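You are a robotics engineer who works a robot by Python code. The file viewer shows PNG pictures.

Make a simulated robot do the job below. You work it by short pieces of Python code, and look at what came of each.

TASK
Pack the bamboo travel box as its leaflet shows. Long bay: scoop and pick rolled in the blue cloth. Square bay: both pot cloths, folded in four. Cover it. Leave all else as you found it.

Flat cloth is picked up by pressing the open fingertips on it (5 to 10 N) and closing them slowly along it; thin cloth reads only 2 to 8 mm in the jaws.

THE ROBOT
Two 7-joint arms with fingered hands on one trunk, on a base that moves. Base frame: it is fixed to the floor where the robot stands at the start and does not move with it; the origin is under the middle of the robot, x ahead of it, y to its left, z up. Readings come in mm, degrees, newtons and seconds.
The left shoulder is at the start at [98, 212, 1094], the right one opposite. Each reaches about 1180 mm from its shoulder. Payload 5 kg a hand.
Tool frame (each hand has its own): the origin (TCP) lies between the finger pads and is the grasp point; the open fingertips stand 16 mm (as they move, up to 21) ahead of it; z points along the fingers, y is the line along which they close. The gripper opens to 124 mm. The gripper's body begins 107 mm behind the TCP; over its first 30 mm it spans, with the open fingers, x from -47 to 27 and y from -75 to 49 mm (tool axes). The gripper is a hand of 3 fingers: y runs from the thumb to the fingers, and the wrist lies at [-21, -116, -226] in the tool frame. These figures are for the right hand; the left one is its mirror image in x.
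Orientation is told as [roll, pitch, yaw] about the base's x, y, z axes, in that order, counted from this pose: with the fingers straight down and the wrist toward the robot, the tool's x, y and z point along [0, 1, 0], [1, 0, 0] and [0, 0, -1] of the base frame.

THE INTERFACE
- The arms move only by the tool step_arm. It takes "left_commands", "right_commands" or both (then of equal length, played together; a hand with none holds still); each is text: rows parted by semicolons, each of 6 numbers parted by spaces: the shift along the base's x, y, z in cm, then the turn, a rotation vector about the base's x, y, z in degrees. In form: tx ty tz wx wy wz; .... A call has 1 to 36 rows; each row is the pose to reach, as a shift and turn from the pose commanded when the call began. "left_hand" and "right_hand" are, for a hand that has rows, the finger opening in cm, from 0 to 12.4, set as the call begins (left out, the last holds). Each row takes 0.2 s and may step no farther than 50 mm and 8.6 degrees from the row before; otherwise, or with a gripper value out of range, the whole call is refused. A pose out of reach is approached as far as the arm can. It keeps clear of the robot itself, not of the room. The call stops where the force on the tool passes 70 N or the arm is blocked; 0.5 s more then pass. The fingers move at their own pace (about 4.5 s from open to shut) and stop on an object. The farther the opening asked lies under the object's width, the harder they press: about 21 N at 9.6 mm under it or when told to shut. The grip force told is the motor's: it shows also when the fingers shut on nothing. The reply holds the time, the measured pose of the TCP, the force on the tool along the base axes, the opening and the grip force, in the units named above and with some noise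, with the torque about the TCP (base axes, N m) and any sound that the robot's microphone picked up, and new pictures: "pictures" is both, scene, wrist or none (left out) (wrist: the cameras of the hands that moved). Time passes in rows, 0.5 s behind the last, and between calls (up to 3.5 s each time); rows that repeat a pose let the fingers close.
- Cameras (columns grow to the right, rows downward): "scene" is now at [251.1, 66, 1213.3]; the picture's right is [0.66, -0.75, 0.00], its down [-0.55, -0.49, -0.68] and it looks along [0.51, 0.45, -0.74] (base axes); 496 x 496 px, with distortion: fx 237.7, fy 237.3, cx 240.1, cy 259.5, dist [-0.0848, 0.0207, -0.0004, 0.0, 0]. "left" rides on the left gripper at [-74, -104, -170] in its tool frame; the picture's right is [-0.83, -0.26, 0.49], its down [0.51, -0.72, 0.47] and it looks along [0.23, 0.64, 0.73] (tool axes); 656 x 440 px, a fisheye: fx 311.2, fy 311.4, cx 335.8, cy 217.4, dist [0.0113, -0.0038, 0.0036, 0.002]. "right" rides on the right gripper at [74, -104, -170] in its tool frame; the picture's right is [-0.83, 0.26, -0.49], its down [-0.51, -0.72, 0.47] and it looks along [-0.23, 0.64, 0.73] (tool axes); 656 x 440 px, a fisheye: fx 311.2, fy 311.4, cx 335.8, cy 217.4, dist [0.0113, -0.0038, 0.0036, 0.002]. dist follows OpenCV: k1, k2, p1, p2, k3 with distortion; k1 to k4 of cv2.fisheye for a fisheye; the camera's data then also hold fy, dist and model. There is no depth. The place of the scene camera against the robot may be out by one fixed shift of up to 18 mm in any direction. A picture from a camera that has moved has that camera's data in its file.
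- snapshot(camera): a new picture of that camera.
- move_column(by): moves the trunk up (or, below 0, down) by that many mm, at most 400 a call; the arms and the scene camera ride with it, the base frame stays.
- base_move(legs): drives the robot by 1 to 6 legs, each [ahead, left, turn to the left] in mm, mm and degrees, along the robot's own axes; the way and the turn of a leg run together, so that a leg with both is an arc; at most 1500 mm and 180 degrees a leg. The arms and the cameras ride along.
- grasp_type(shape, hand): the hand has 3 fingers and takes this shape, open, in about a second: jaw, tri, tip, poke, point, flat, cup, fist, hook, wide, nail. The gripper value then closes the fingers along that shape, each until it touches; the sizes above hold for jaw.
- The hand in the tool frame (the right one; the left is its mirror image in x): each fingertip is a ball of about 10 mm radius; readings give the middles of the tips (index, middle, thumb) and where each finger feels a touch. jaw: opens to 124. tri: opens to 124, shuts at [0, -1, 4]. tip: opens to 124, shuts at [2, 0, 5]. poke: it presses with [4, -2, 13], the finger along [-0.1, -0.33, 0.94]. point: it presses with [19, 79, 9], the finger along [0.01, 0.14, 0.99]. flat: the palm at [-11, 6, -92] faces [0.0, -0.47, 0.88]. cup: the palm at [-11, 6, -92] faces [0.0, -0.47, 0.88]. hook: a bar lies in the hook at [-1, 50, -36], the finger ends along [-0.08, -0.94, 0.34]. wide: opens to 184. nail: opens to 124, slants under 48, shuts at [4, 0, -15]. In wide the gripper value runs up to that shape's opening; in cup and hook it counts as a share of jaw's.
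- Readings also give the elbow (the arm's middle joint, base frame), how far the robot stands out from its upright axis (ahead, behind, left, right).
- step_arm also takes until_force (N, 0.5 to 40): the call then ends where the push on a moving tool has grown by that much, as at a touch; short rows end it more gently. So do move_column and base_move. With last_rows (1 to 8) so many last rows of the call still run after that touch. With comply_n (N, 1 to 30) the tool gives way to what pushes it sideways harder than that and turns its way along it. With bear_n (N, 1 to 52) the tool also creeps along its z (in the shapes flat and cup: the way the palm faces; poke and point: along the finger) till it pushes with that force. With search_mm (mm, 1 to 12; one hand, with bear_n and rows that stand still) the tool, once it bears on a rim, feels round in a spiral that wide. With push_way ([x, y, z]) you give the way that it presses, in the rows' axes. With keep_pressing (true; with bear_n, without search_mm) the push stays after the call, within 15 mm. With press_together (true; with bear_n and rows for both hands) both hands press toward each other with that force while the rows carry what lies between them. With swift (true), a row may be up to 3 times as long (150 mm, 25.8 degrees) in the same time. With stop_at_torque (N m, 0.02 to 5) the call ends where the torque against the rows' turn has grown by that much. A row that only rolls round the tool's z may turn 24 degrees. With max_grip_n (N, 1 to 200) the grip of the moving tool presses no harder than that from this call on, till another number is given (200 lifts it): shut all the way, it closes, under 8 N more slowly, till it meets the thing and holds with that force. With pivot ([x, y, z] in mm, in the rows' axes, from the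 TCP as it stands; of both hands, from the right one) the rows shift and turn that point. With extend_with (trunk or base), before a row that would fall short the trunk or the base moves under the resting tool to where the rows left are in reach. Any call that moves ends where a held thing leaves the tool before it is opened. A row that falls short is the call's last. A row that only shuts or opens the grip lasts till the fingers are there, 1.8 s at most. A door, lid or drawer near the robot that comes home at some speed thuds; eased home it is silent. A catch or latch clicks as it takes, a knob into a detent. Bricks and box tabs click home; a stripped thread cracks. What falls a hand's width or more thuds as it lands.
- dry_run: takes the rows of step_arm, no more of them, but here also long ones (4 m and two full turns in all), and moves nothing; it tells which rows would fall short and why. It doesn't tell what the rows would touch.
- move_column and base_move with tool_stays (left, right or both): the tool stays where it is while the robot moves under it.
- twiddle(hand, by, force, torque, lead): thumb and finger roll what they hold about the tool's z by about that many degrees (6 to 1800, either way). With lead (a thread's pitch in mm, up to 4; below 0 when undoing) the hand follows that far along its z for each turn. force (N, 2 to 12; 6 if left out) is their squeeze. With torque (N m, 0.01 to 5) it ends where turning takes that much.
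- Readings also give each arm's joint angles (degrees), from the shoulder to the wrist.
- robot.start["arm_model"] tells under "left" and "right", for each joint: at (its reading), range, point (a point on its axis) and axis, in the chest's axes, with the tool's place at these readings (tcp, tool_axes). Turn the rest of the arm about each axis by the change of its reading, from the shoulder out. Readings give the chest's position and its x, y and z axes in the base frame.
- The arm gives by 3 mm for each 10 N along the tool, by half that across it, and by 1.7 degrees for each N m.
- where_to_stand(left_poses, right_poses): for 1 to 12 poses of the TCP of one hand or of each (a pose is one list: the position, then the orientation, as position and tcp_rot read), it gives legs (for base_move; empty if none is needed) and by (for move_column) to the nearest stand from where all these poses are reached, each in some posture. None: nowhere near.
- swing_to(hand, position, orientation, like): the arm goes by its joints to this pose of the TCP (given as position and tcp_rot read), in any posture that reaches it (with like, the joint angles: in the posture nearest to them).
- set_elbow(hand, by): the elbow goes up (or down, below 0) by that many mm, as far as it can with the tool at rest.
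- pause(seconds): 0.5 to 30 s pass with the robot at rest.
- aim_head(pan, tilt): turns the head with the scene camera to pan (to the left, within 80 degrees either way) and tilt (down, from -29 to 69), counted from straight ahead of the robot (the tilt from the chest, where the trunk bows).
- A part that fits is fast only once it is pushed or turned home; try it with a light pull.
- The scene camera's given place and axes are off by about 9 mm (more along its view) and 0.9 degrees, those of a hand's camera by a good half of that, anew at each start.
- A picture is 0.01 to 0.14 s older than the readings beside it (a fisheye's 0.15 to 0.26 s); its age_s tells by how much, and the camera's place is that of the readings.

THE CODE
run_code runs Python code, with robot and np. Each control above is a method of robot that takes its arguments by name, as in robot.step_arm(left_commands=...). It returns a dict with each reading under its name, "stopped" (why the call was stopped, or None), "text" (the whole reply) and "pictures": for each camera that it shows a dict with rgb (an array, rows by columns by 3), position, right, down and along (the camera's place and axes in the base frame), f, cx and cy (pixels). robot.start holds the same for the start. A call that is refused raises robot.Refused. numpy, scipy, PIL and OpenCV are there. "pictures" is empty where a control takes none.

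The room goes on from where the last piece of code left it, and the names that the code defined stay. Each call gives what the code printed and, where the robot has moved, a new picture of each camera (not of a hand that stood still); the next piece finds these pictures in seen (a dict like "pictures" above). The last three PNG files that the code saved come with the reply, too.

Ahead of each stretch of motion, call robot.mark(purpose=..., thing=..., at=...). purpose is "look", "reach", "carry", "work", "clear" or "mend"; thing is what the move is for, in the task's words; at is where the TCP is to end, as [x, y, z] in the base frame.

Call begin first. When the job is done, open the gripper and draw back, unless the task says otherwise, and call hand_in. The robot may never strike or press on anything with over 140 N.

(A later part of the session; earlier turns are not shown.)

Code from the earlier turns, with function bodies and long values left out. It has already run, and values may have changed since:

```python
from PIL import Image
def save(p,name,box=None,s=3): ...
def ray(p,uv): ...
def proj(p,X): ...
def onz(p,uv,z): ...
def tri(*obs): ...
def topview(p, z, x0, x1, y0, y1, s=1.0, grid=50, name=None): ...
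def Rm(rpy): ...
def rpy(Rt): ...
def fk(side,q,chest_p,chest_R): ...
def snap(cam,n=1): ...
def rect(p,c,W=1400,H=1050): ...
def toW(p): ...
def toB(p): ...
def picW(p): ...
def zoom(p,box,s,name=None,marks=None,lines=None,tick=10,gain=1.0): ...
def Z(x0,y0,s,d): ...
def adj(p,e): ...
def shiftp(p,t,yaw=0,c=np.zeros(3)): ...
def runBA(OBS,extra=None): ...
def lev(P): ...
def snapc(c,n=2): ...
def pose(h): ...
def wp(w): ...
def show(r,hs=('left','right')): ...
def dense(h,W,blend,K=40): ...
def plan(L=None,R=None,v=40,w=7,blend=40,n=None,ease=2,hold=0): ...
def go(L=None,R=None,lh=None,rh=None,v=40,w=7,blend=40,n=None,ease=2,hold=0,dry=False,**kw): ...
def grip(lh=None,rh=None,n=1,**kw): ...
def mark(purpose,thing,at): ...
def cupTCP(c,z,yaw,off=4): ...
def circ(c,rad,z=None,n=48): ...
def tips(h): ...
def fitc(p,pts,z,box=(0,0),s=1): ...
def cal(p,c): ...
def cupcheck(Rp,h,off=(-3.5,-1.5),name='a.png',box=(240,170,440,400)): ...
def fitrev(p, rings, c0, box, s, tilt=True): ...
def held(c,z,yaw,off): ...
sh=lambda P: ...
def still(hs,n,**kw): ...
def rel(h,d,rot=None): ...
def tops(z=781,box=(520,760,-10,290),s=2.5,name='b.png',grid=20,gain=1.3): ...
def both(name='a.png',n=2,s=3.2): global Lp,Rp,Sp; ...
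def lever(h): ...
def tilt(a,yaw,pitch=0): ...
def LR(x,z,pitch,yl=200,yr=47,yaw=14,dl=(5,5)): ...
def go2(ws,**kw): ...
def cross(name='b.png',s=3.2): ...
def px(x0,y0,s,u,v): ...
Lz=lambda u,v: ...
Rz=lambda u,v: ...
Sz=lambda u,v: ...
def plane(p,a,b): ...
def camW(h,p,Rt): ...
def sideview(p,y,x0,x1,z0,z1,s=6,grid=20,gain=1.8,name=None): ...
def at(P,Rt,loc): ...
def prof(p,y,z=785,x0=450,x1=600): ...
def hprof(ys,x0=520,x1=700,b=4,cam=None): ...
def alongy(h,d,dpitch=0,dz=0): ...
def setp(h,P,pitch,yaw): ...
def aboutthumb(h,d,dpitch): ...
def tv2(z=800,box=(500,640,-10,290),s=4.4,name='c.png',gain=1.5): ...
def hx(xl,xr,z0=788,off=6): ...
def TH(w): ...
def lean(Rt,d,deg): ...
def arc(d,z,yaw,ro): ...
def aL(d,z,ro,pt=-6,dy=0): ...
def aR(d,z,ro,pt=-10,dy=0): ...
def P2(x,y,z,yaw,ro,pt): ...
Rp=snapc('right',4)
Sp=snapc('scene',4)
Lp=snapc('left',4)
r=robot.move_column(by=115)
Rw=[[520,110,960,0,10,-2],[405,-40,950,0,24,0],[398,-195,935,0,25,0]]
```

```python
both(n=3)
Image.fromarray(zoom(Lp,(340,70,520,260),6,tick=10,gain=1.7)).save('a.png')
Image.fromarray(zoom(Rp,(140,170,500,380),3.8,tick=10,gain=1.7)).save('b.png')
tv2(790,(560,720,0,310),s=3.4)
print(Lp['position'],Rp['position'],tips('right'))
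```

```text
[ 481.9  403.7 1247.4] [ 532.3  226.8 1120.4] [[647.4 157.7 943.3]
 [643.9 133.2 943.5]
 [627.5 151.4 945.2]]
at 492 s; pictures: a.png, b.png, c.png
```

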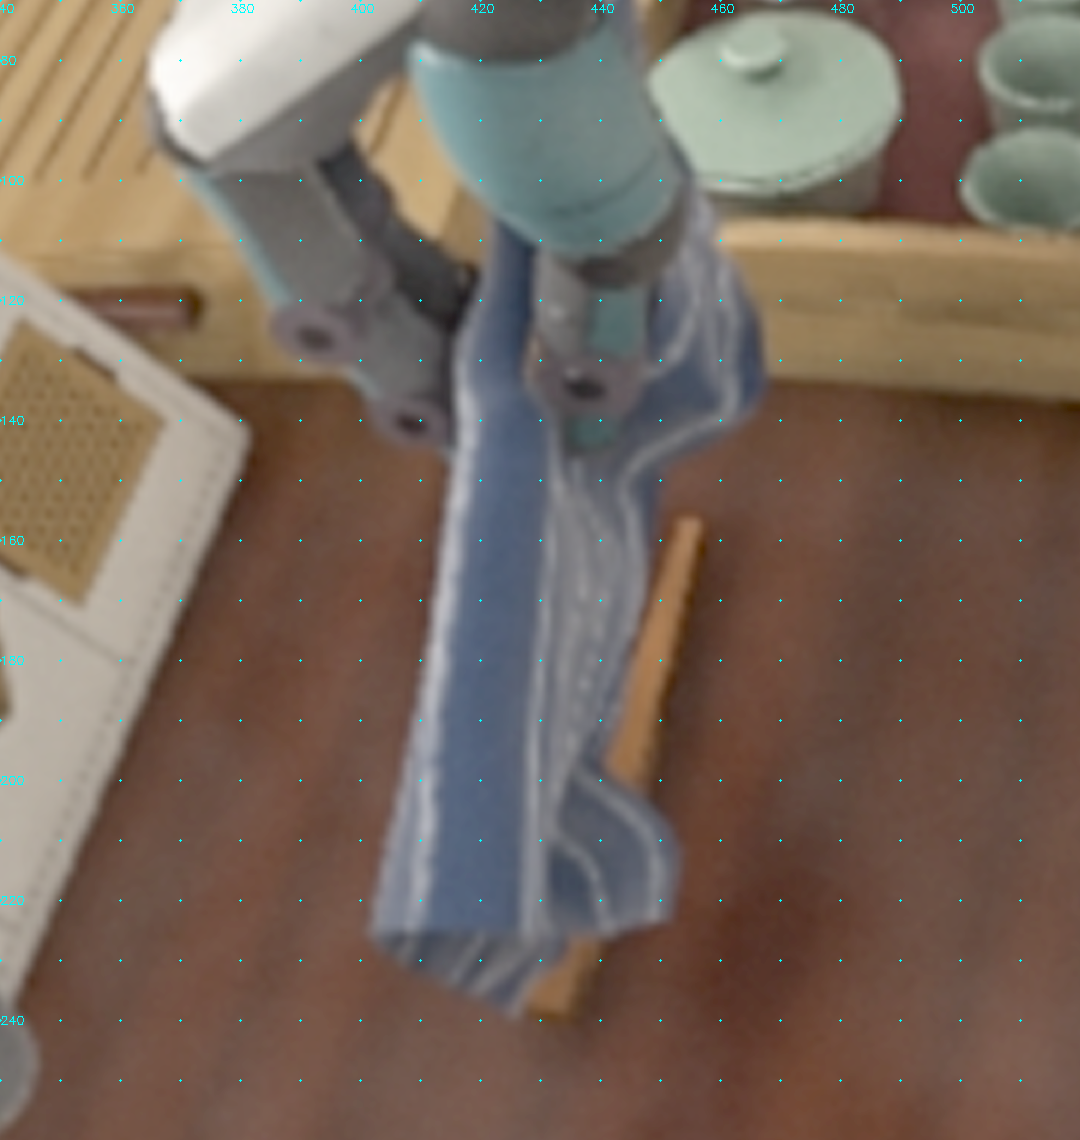

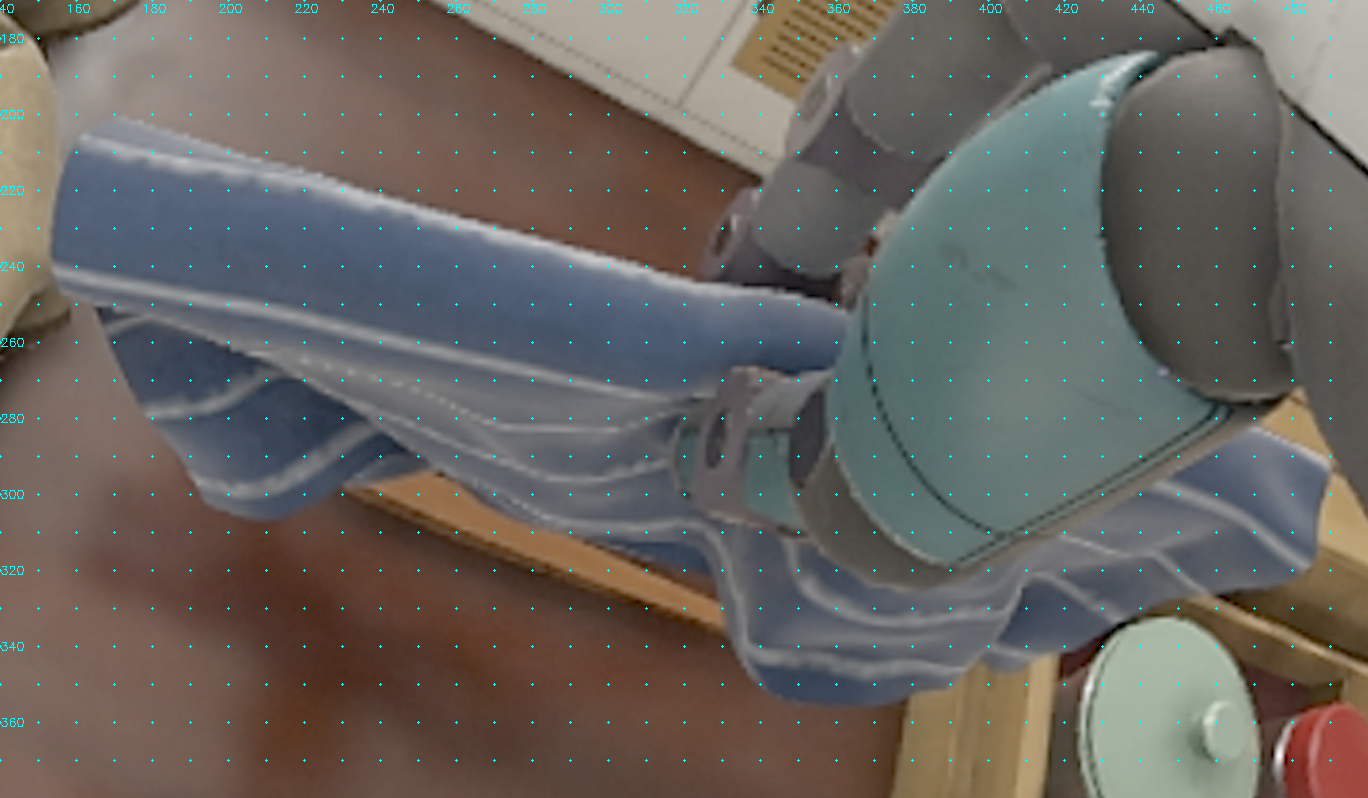

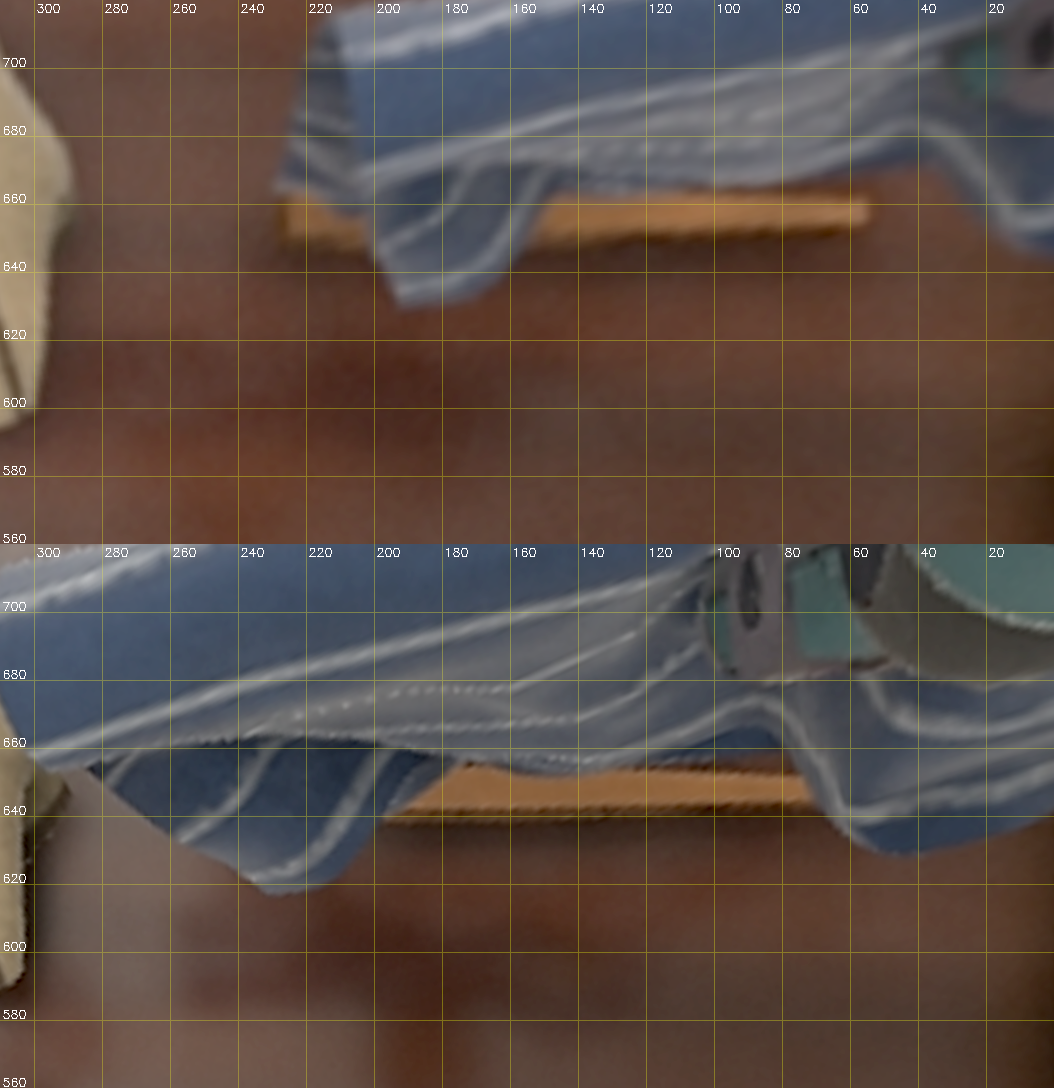

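```python
print(tri((Lp,(428,225.5)),(Rp,(153,241))), tri((Lp,(451,224)),(Rp,(195,303))))
mark('mend','pick',[657,205,801])
Rw=[[660,70,975,0,14,-8],[690,20,990,0,25,-12]]
Lw=[[625,330,985,0,0,-28],[657,215,880,0,0,-2],[657,206,835,0,0,0]]
go(L=Lw,R=Rw,v=25,dry=True)
r=go(L=Lw,R=Rw,v=25,blend=50,lh=34,hold=1)
both(); im=topview(Lp,796,600,720,30,260,4.5,grid=10); Image.fromarray((255*(im/255.)**(1/1.5)).astype(np.uint8)).save('b.png')
```

```text
(array([605. , 268.8, 937.9]), array([3.3, 3.3])) (array([600.8, 229.9, 868.7]), array([3.9, 3.9]))
DRY [15, 15] every row is in reach
left fingertips at the last pose, as now bent (base frame): [[956.0, 611.0, 831.0], [981.0, 617.0, 831.0], [955.0, 662.0, 833.0]]
right fingertips at the last pose, as now bent (base frame): [[793.0, 560.0, 981.0], [769.0, 563.0, 984.0], [785.0, 577.0, 991.0]]
L p [656.  205.3 835.3] rpy [0.3 0.2 0.2] F [ 0.2  0.5 -0.6] T [-8.  2. -3.] w 33.0 g 0.0 elb [ 184.  484. 1014.]
R p [688.3  19.9 990.1] rpy [ -0.   24.8 -11.9] F [0.1 1.  0.1] T [-17.   1.  -1.] w 0.0 g 6.4 elb [ 387. -293. 1079.]
t 495.7 stopped: None ['right_touch: [-, -, [3.4, -8.9, -25.8]]', "left joints allow a turn about the tool's z of: [220.0, -130.0]", "right joints allow a turn about the tool's z of: [110.0, -150.0]"]
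at 497 s; pictures: scene, right, left, a.png, b.png
```

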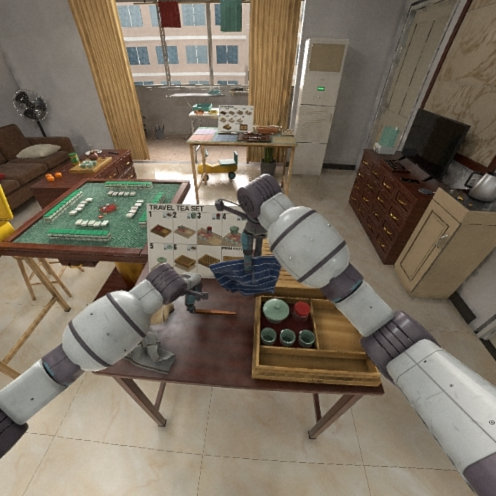

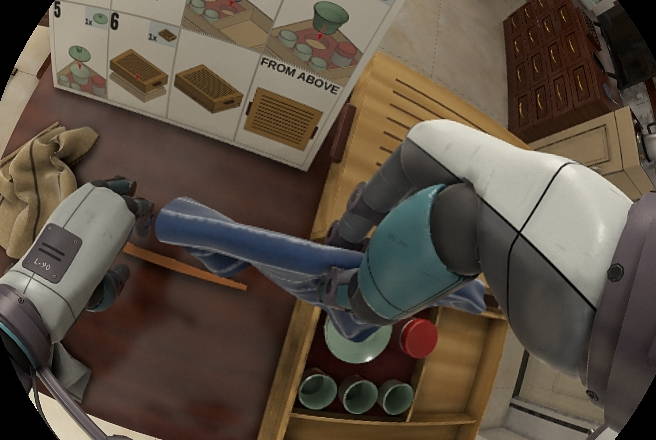

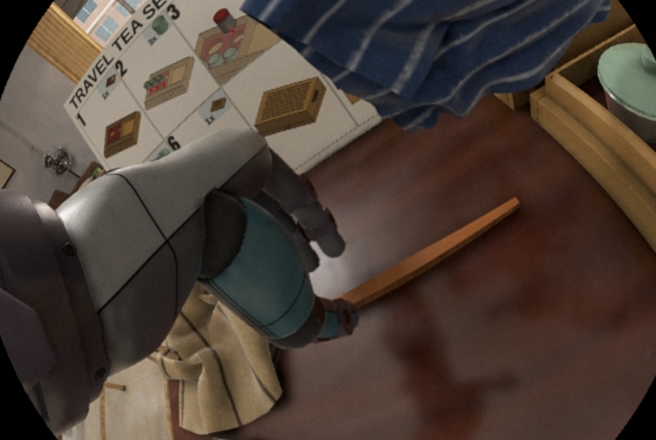

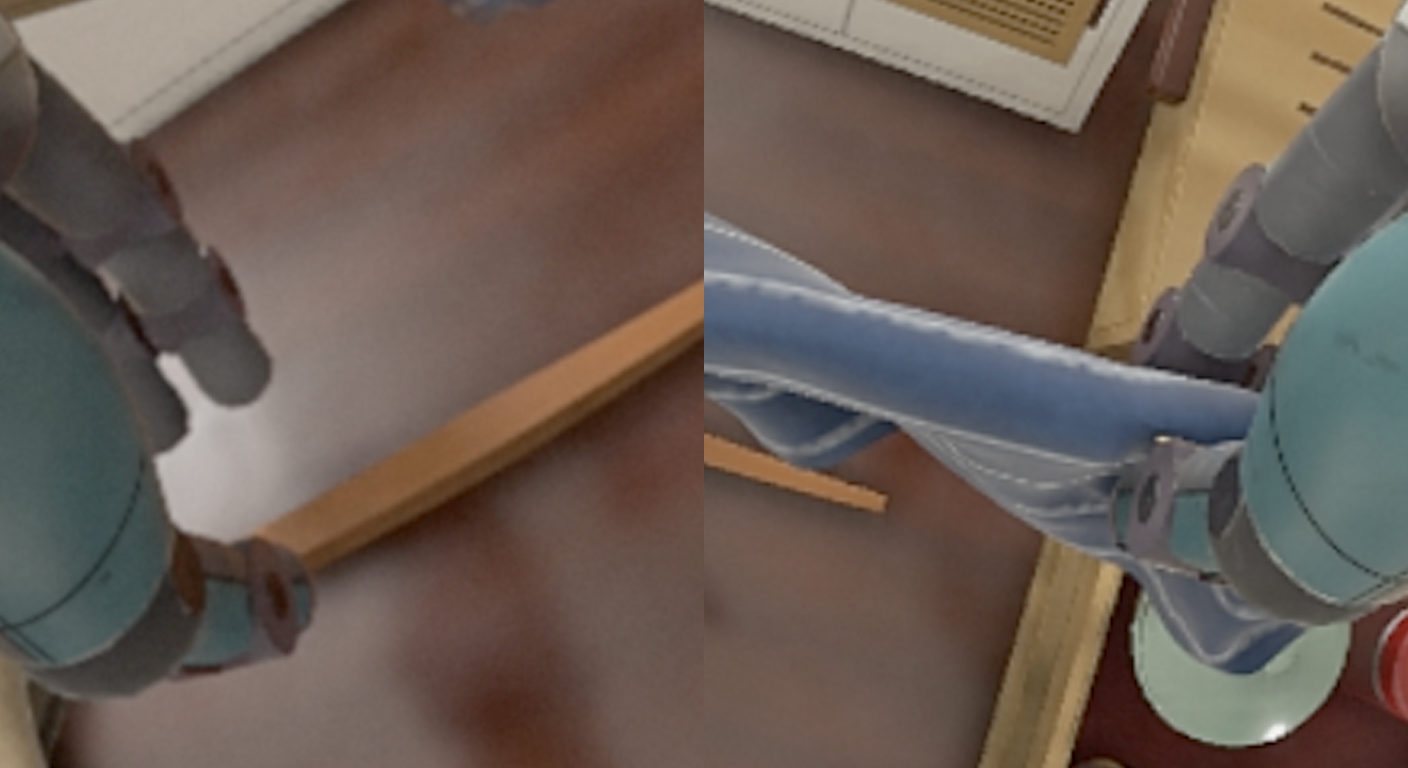

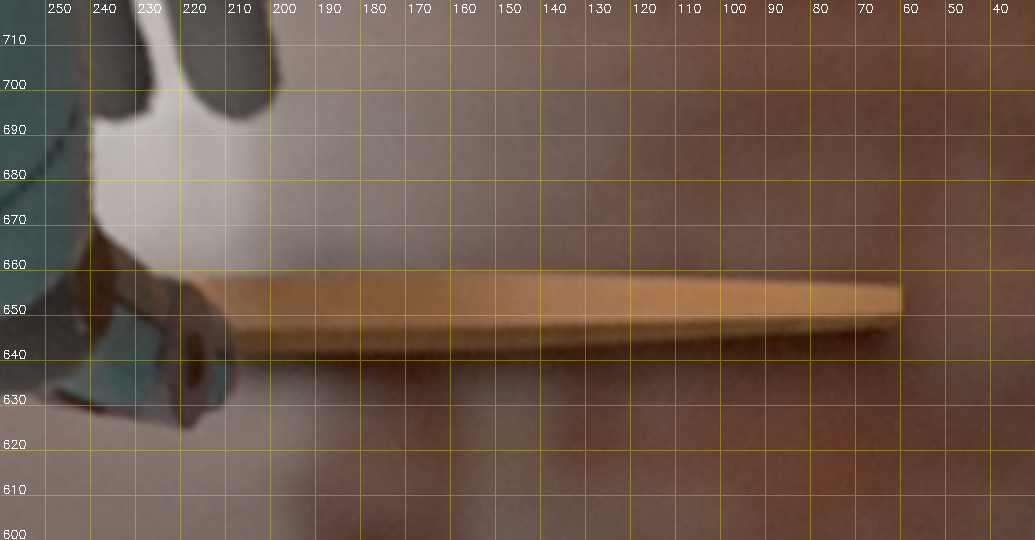

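```python
import inspect
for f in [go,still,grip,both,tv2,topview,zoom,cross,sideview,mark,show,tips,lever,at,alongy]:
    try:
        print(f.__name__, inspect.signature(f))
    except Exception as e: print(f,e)
print(pose('left'),pose('right'))
both(3)
```

```text
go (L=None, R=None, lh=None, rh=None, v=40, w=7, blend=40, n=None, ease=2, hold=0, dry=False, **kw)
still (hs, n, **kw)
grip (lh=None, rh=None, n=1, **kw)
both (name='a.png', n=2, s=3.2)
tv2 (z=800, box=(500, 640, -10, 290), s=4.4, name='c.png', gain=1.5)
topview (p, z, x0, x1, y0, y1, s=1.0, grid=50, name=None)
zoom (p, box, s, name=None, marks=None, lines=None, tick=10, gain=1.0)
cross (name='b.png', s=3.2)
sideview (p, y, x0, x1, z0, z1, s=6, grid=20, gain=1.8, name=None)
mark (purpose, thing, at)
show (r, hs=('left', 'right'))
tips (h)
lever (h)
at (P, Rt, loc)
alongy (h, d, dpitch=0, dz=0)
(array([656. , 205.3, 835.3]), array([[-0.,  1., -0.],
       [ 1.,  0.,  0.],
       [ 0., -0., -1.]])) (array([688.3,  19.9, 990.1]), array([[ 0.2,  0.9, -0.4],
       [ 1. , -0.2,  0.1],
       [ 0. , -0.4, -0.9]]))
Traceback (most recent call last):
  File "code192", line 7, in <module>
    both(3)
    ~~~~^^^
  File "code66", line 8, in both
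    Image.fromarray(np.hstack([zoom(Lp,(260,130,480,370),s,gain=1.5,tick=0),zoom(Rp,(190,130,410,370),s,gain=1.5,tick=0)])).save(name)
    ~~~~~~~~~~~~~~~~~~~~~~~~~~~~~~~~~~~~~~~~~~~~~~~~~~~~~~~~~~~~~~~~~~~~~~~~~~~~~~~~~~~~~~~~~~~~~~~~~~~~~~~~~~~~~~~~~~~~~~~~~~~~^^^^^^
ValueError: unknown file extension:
at 498 s; pictures: none, as the robot has not moved
```

```python
both()
Image.fromarray(np.hstack([Lp['rgb'],Rp['rgb']])).resize((1968,660),Image.LANCZOS).save('b.png')
Image.fromarray(Sp['rgb']).resize((1240,1240),Image.LANCZOS).save('c.png')
```

```text
at 498 s; pictures: a.png, b.png, c.png
```

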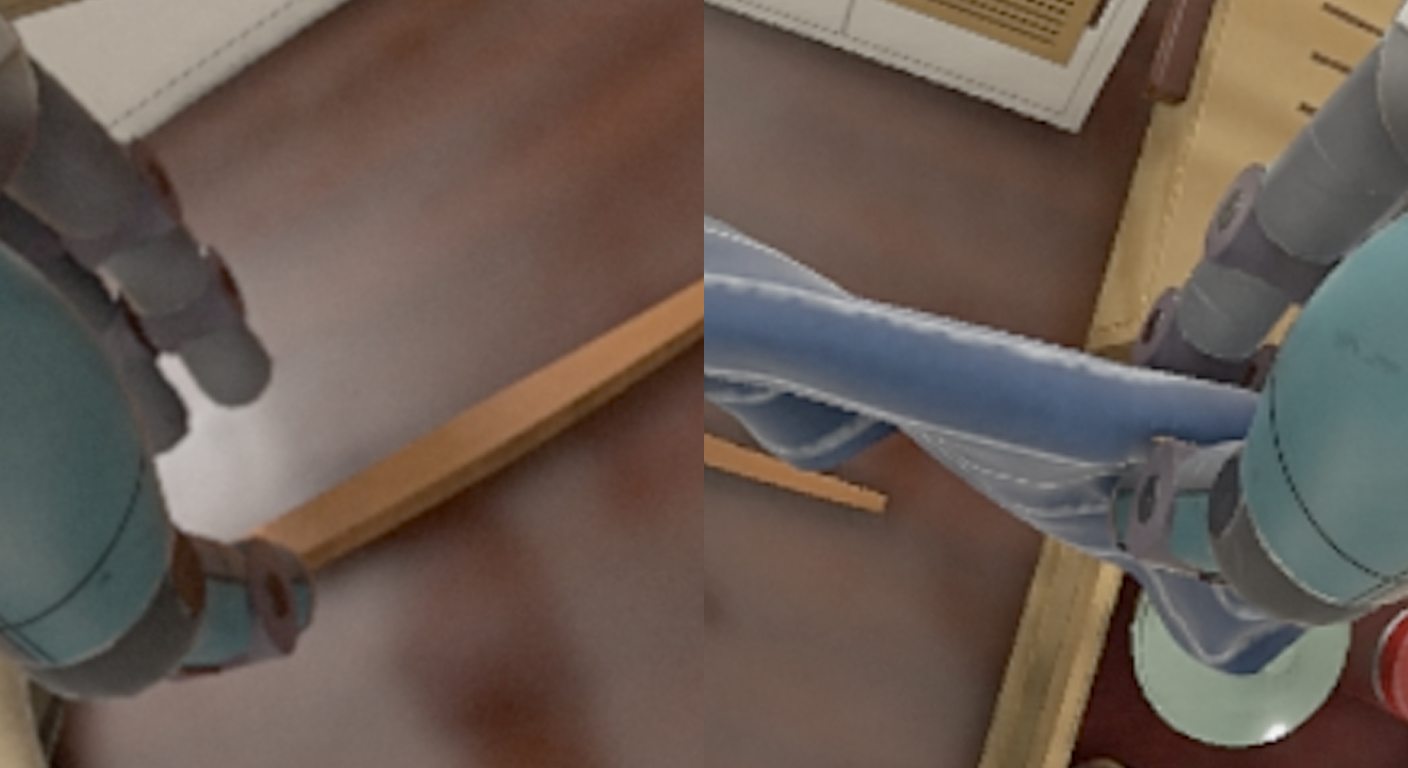

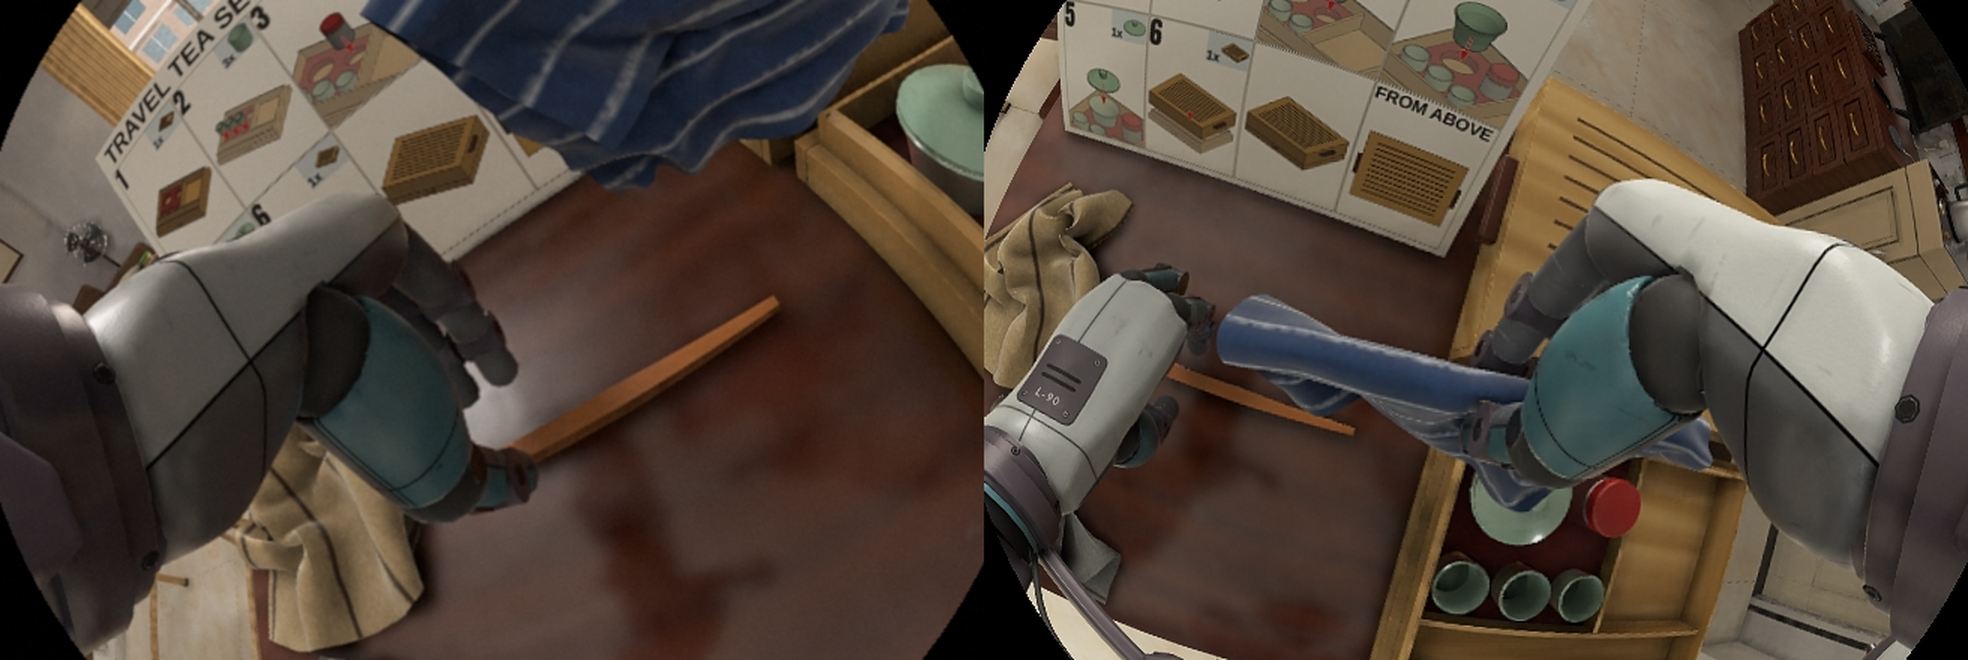

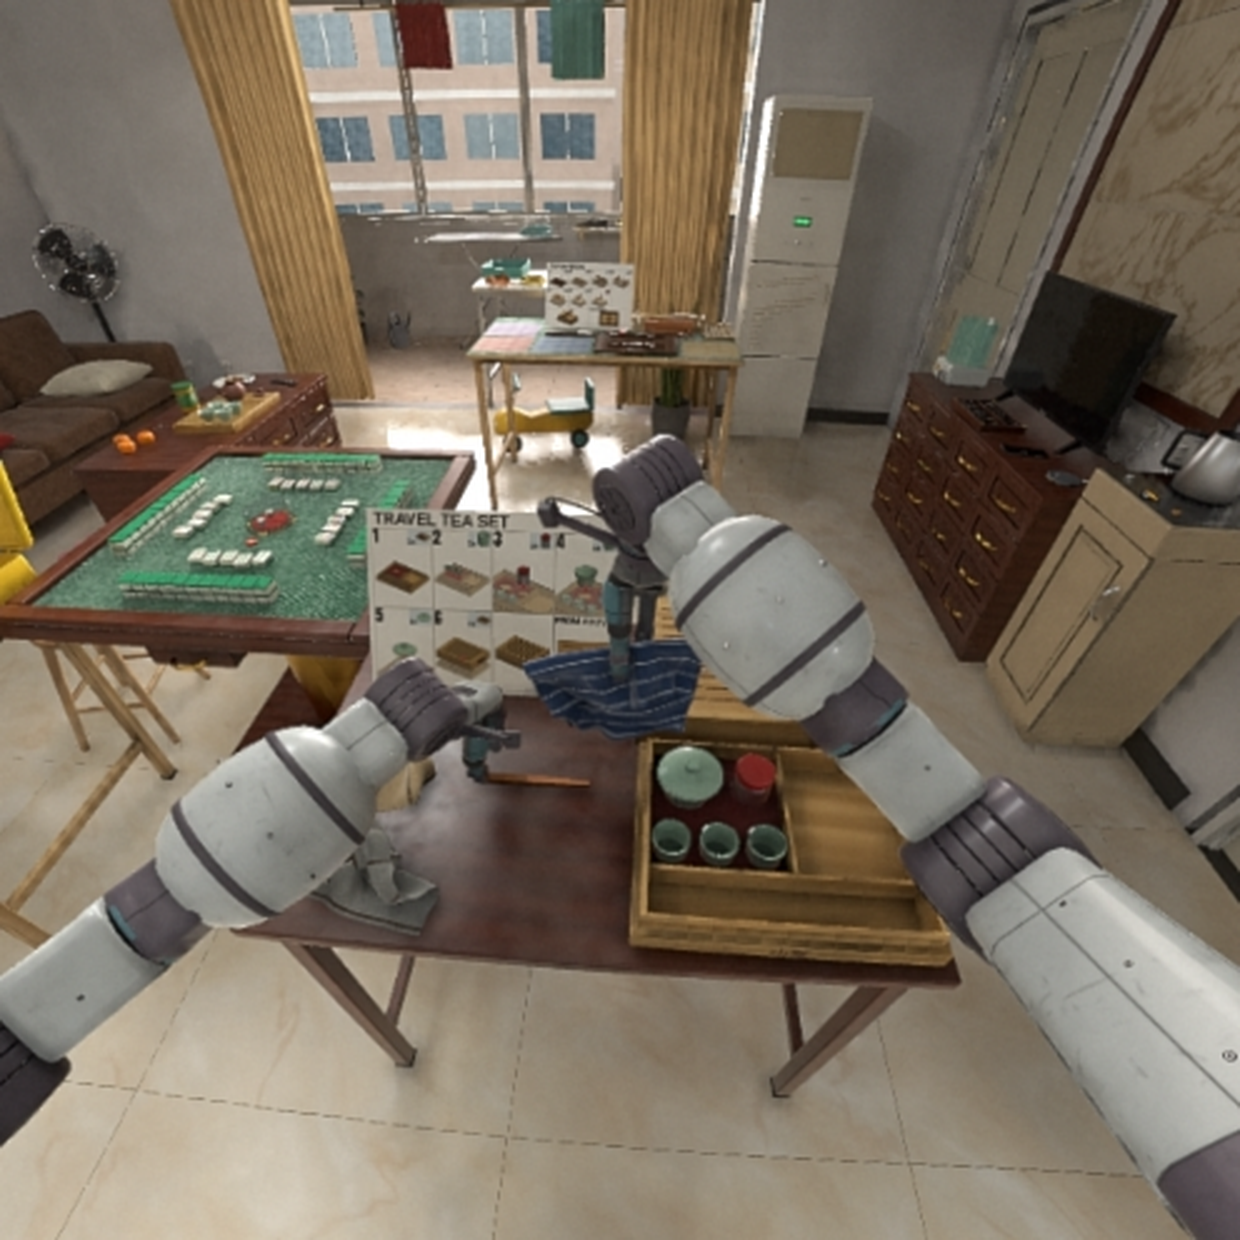

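```python
mark('reach','pick',[653.5,208,801])
r=go(L=[[653.5,208,803,0,-1,0]],v=12,hold=1,until_force=4)
print(tips('left'))
both()
```

```text
L p [654.1 207.9 804. ] rpy [-0.  -1.4 -0.3] F [ 0.3  0.3 -0.7] T [-6. -3. -3.] w 33.0 g 0.1 elb [ 171.  485. 1009.]
t 499.5 stopped: None ['right_touch: [-, -, [4.2, -9.0, -26.5]]', "left joints allow a turn about the tool's z of: [220.0, -140.0]"]
[[681.  199.5 800. ]
 [680.9 223.4 799.6]
 [625.6 208.1 801.1]]
at 500 s; pictures: scene, left, a.png
```

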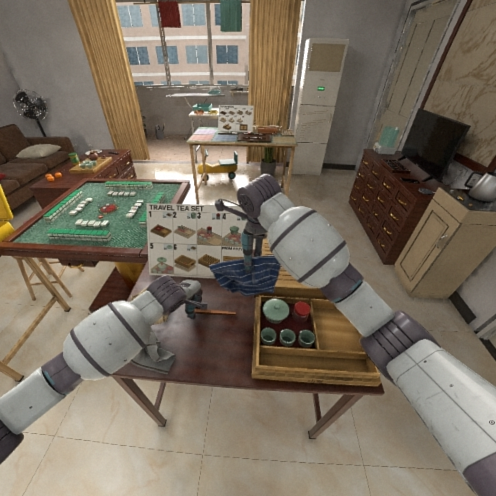

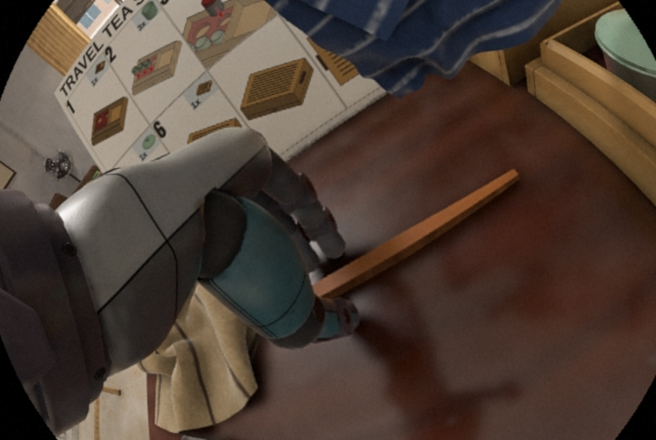

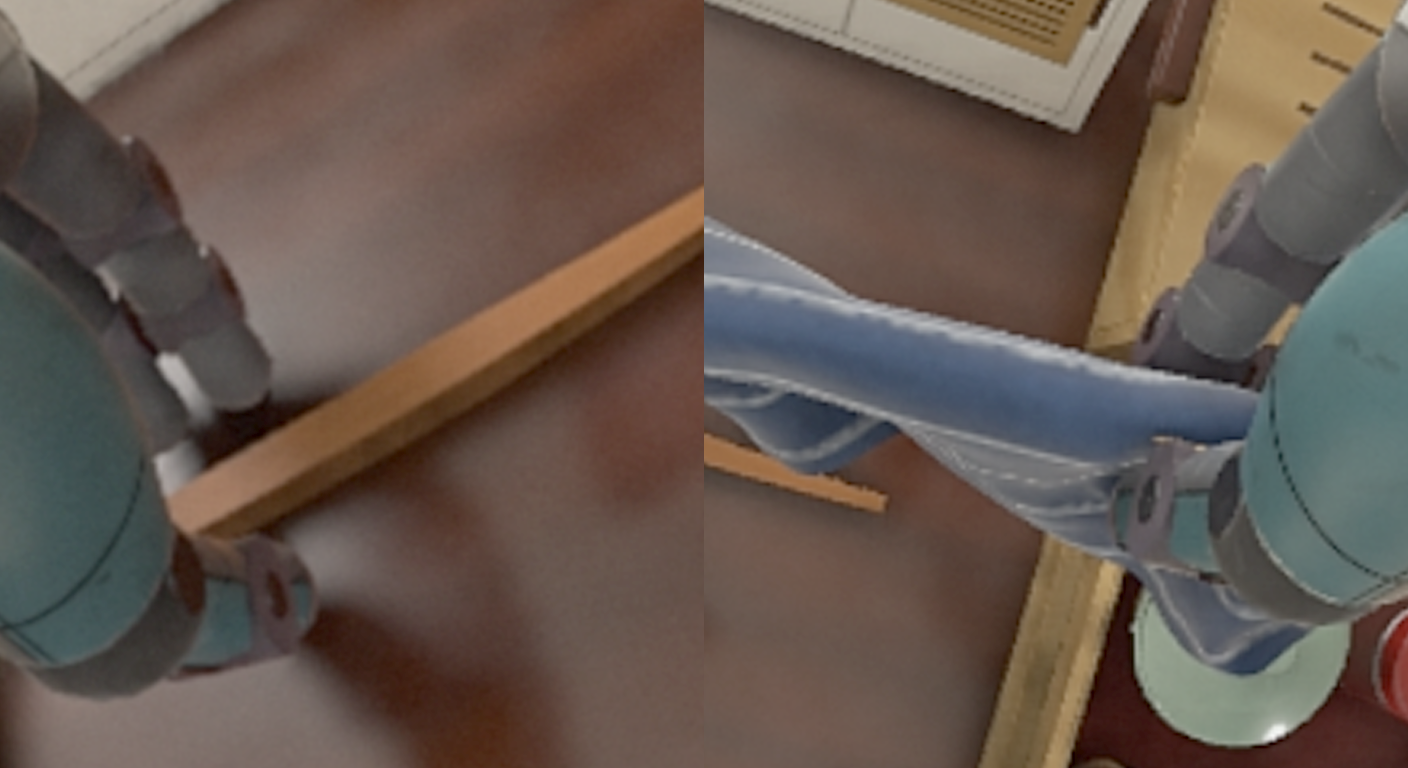

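```python
r=go(L=[[654,206.5,799,0,-1,0]],n=3,ease=0.5,hold=1,until_force=3)
print(tips('left'))
r=still(['left'],5,lh=0,max_grip_n=10,bear_n=2.5)
print(tips('left'))
mark('carry','pick',[654,206.5,830])
r=go(L=[[654,206.5,830,0,-1,0]],v=9,hold=1)
both()
```

```text
L p [654.2 206.8 801.2] rpy [-0.1 -0.8  0.2] F [0.4 0.3 0. ] T [-7.  5. -3.] w 33.1 g 0.0 elb [ 173.  482. 1008.]
t 501.1 stopped: stopped in row 4 (left hand): the force on the tool changed by as much as was asked; the commanded pose now lies on the row's line, as far along as the tool got ['left_touch: [-, -, [-4.7, -32.9, 15.8]]', 'right_touch: [-, -, [4.1, -9.1, -26.8]]', "left joints allow a turn about the tool's z of: [220.0, -140.0]", "stopped in row 4 (left hand): the force on the tool changed by as much as was asked; the commanded pose now lies on the row's line, as far along as the tool got"]
[[681.1 198.6 796.9]
 [680.8 222.5 796.4]
 [625.6 206.7 798.6]]
L p [653.8 206.7 801.2] rpy [-0.1 -0.8  0.2] F [-0.2  0.6  2.9] T [-9.  8. -2.] w 5.8 g 9.5 elb [ 173.  482. 1007.]
t 503.7 stopped: None ['left_touch: [[-7.4, 5.8, 5.5], [15.7, 3.9, 5.1], [-0.1, -9.7, 7.1]]', 'right_touch: [-, -, [4.5, -9.3, -27.0]]', "left joints allow a turn about the tool's z of: [220.0, -140.0]"]
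[[665.8 198.7 796.3]
 [665.8 222.3 796.1]
 [639.  206.9 797. ]]
L p [654.  206.7 828.8] rpy [-0.1 -0.9  0.2] F [ 0.3  0.3 -0.7] T [-6. -1. -2.] w 5.8 g 10.3 elb [ 177.  487. 1013.]
t 505.4 stopped: None ['left_touch: [[-7.7, 5.4, 5.3], [15.7, 4.1, 4.8], [1.1, -7.1, 5.0]]', 'right_touch: [-, -, [3.9, -9.6, -26.3]]', "left joints allow a turn about the tool's z of: [220.0, -130.0]"]
at 505 s; pictures: scene, left, a.png
```

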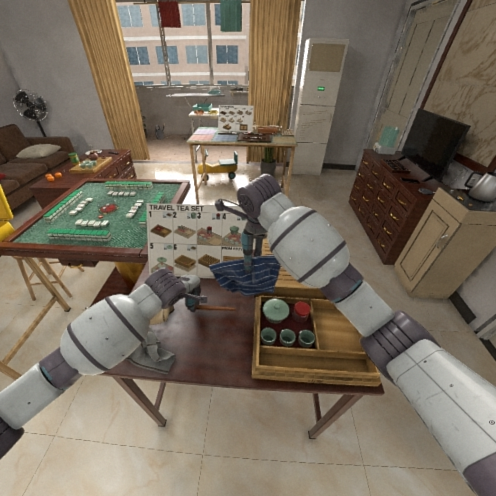

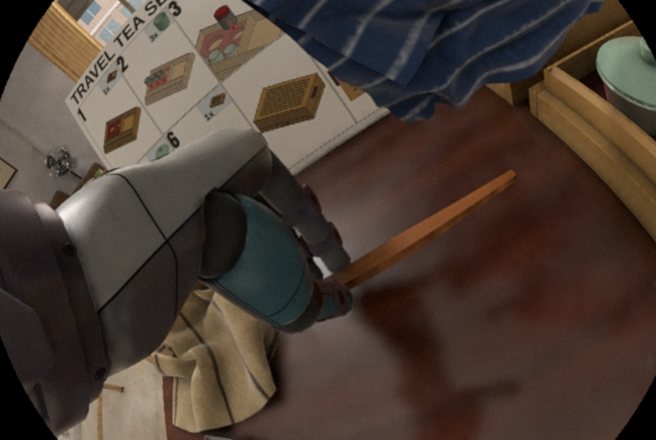

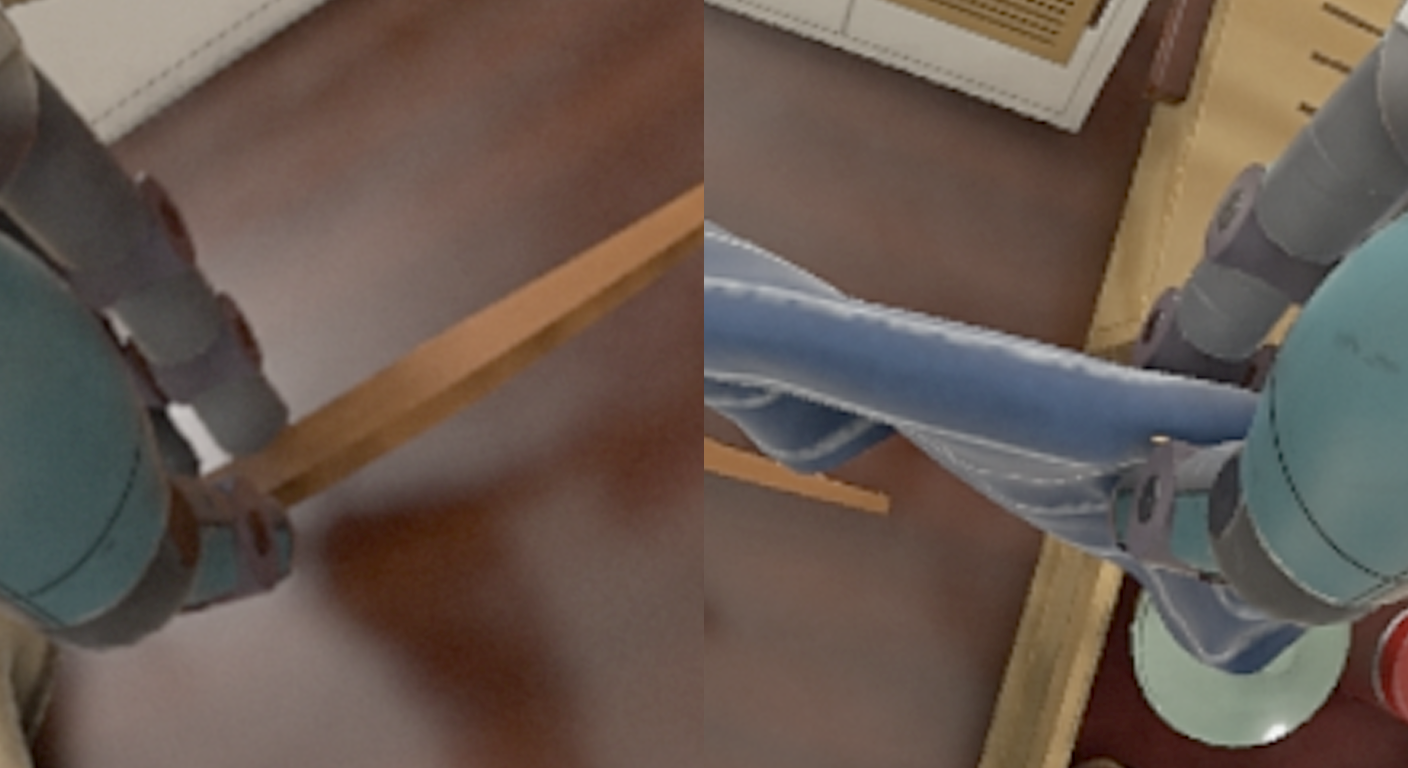

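```python
zoom(Sp,(195,235,300,310),12,name='a.png',gain=1.6)
zoom(Rp,(130,150,520,380),4,name='b.png',gain=1.4)
zoom(Lp,(220,0,656,160),4,name='c.png',gain=1.8)
```

```text
at 505 s; pictures: a.png, b.png, c.png
```

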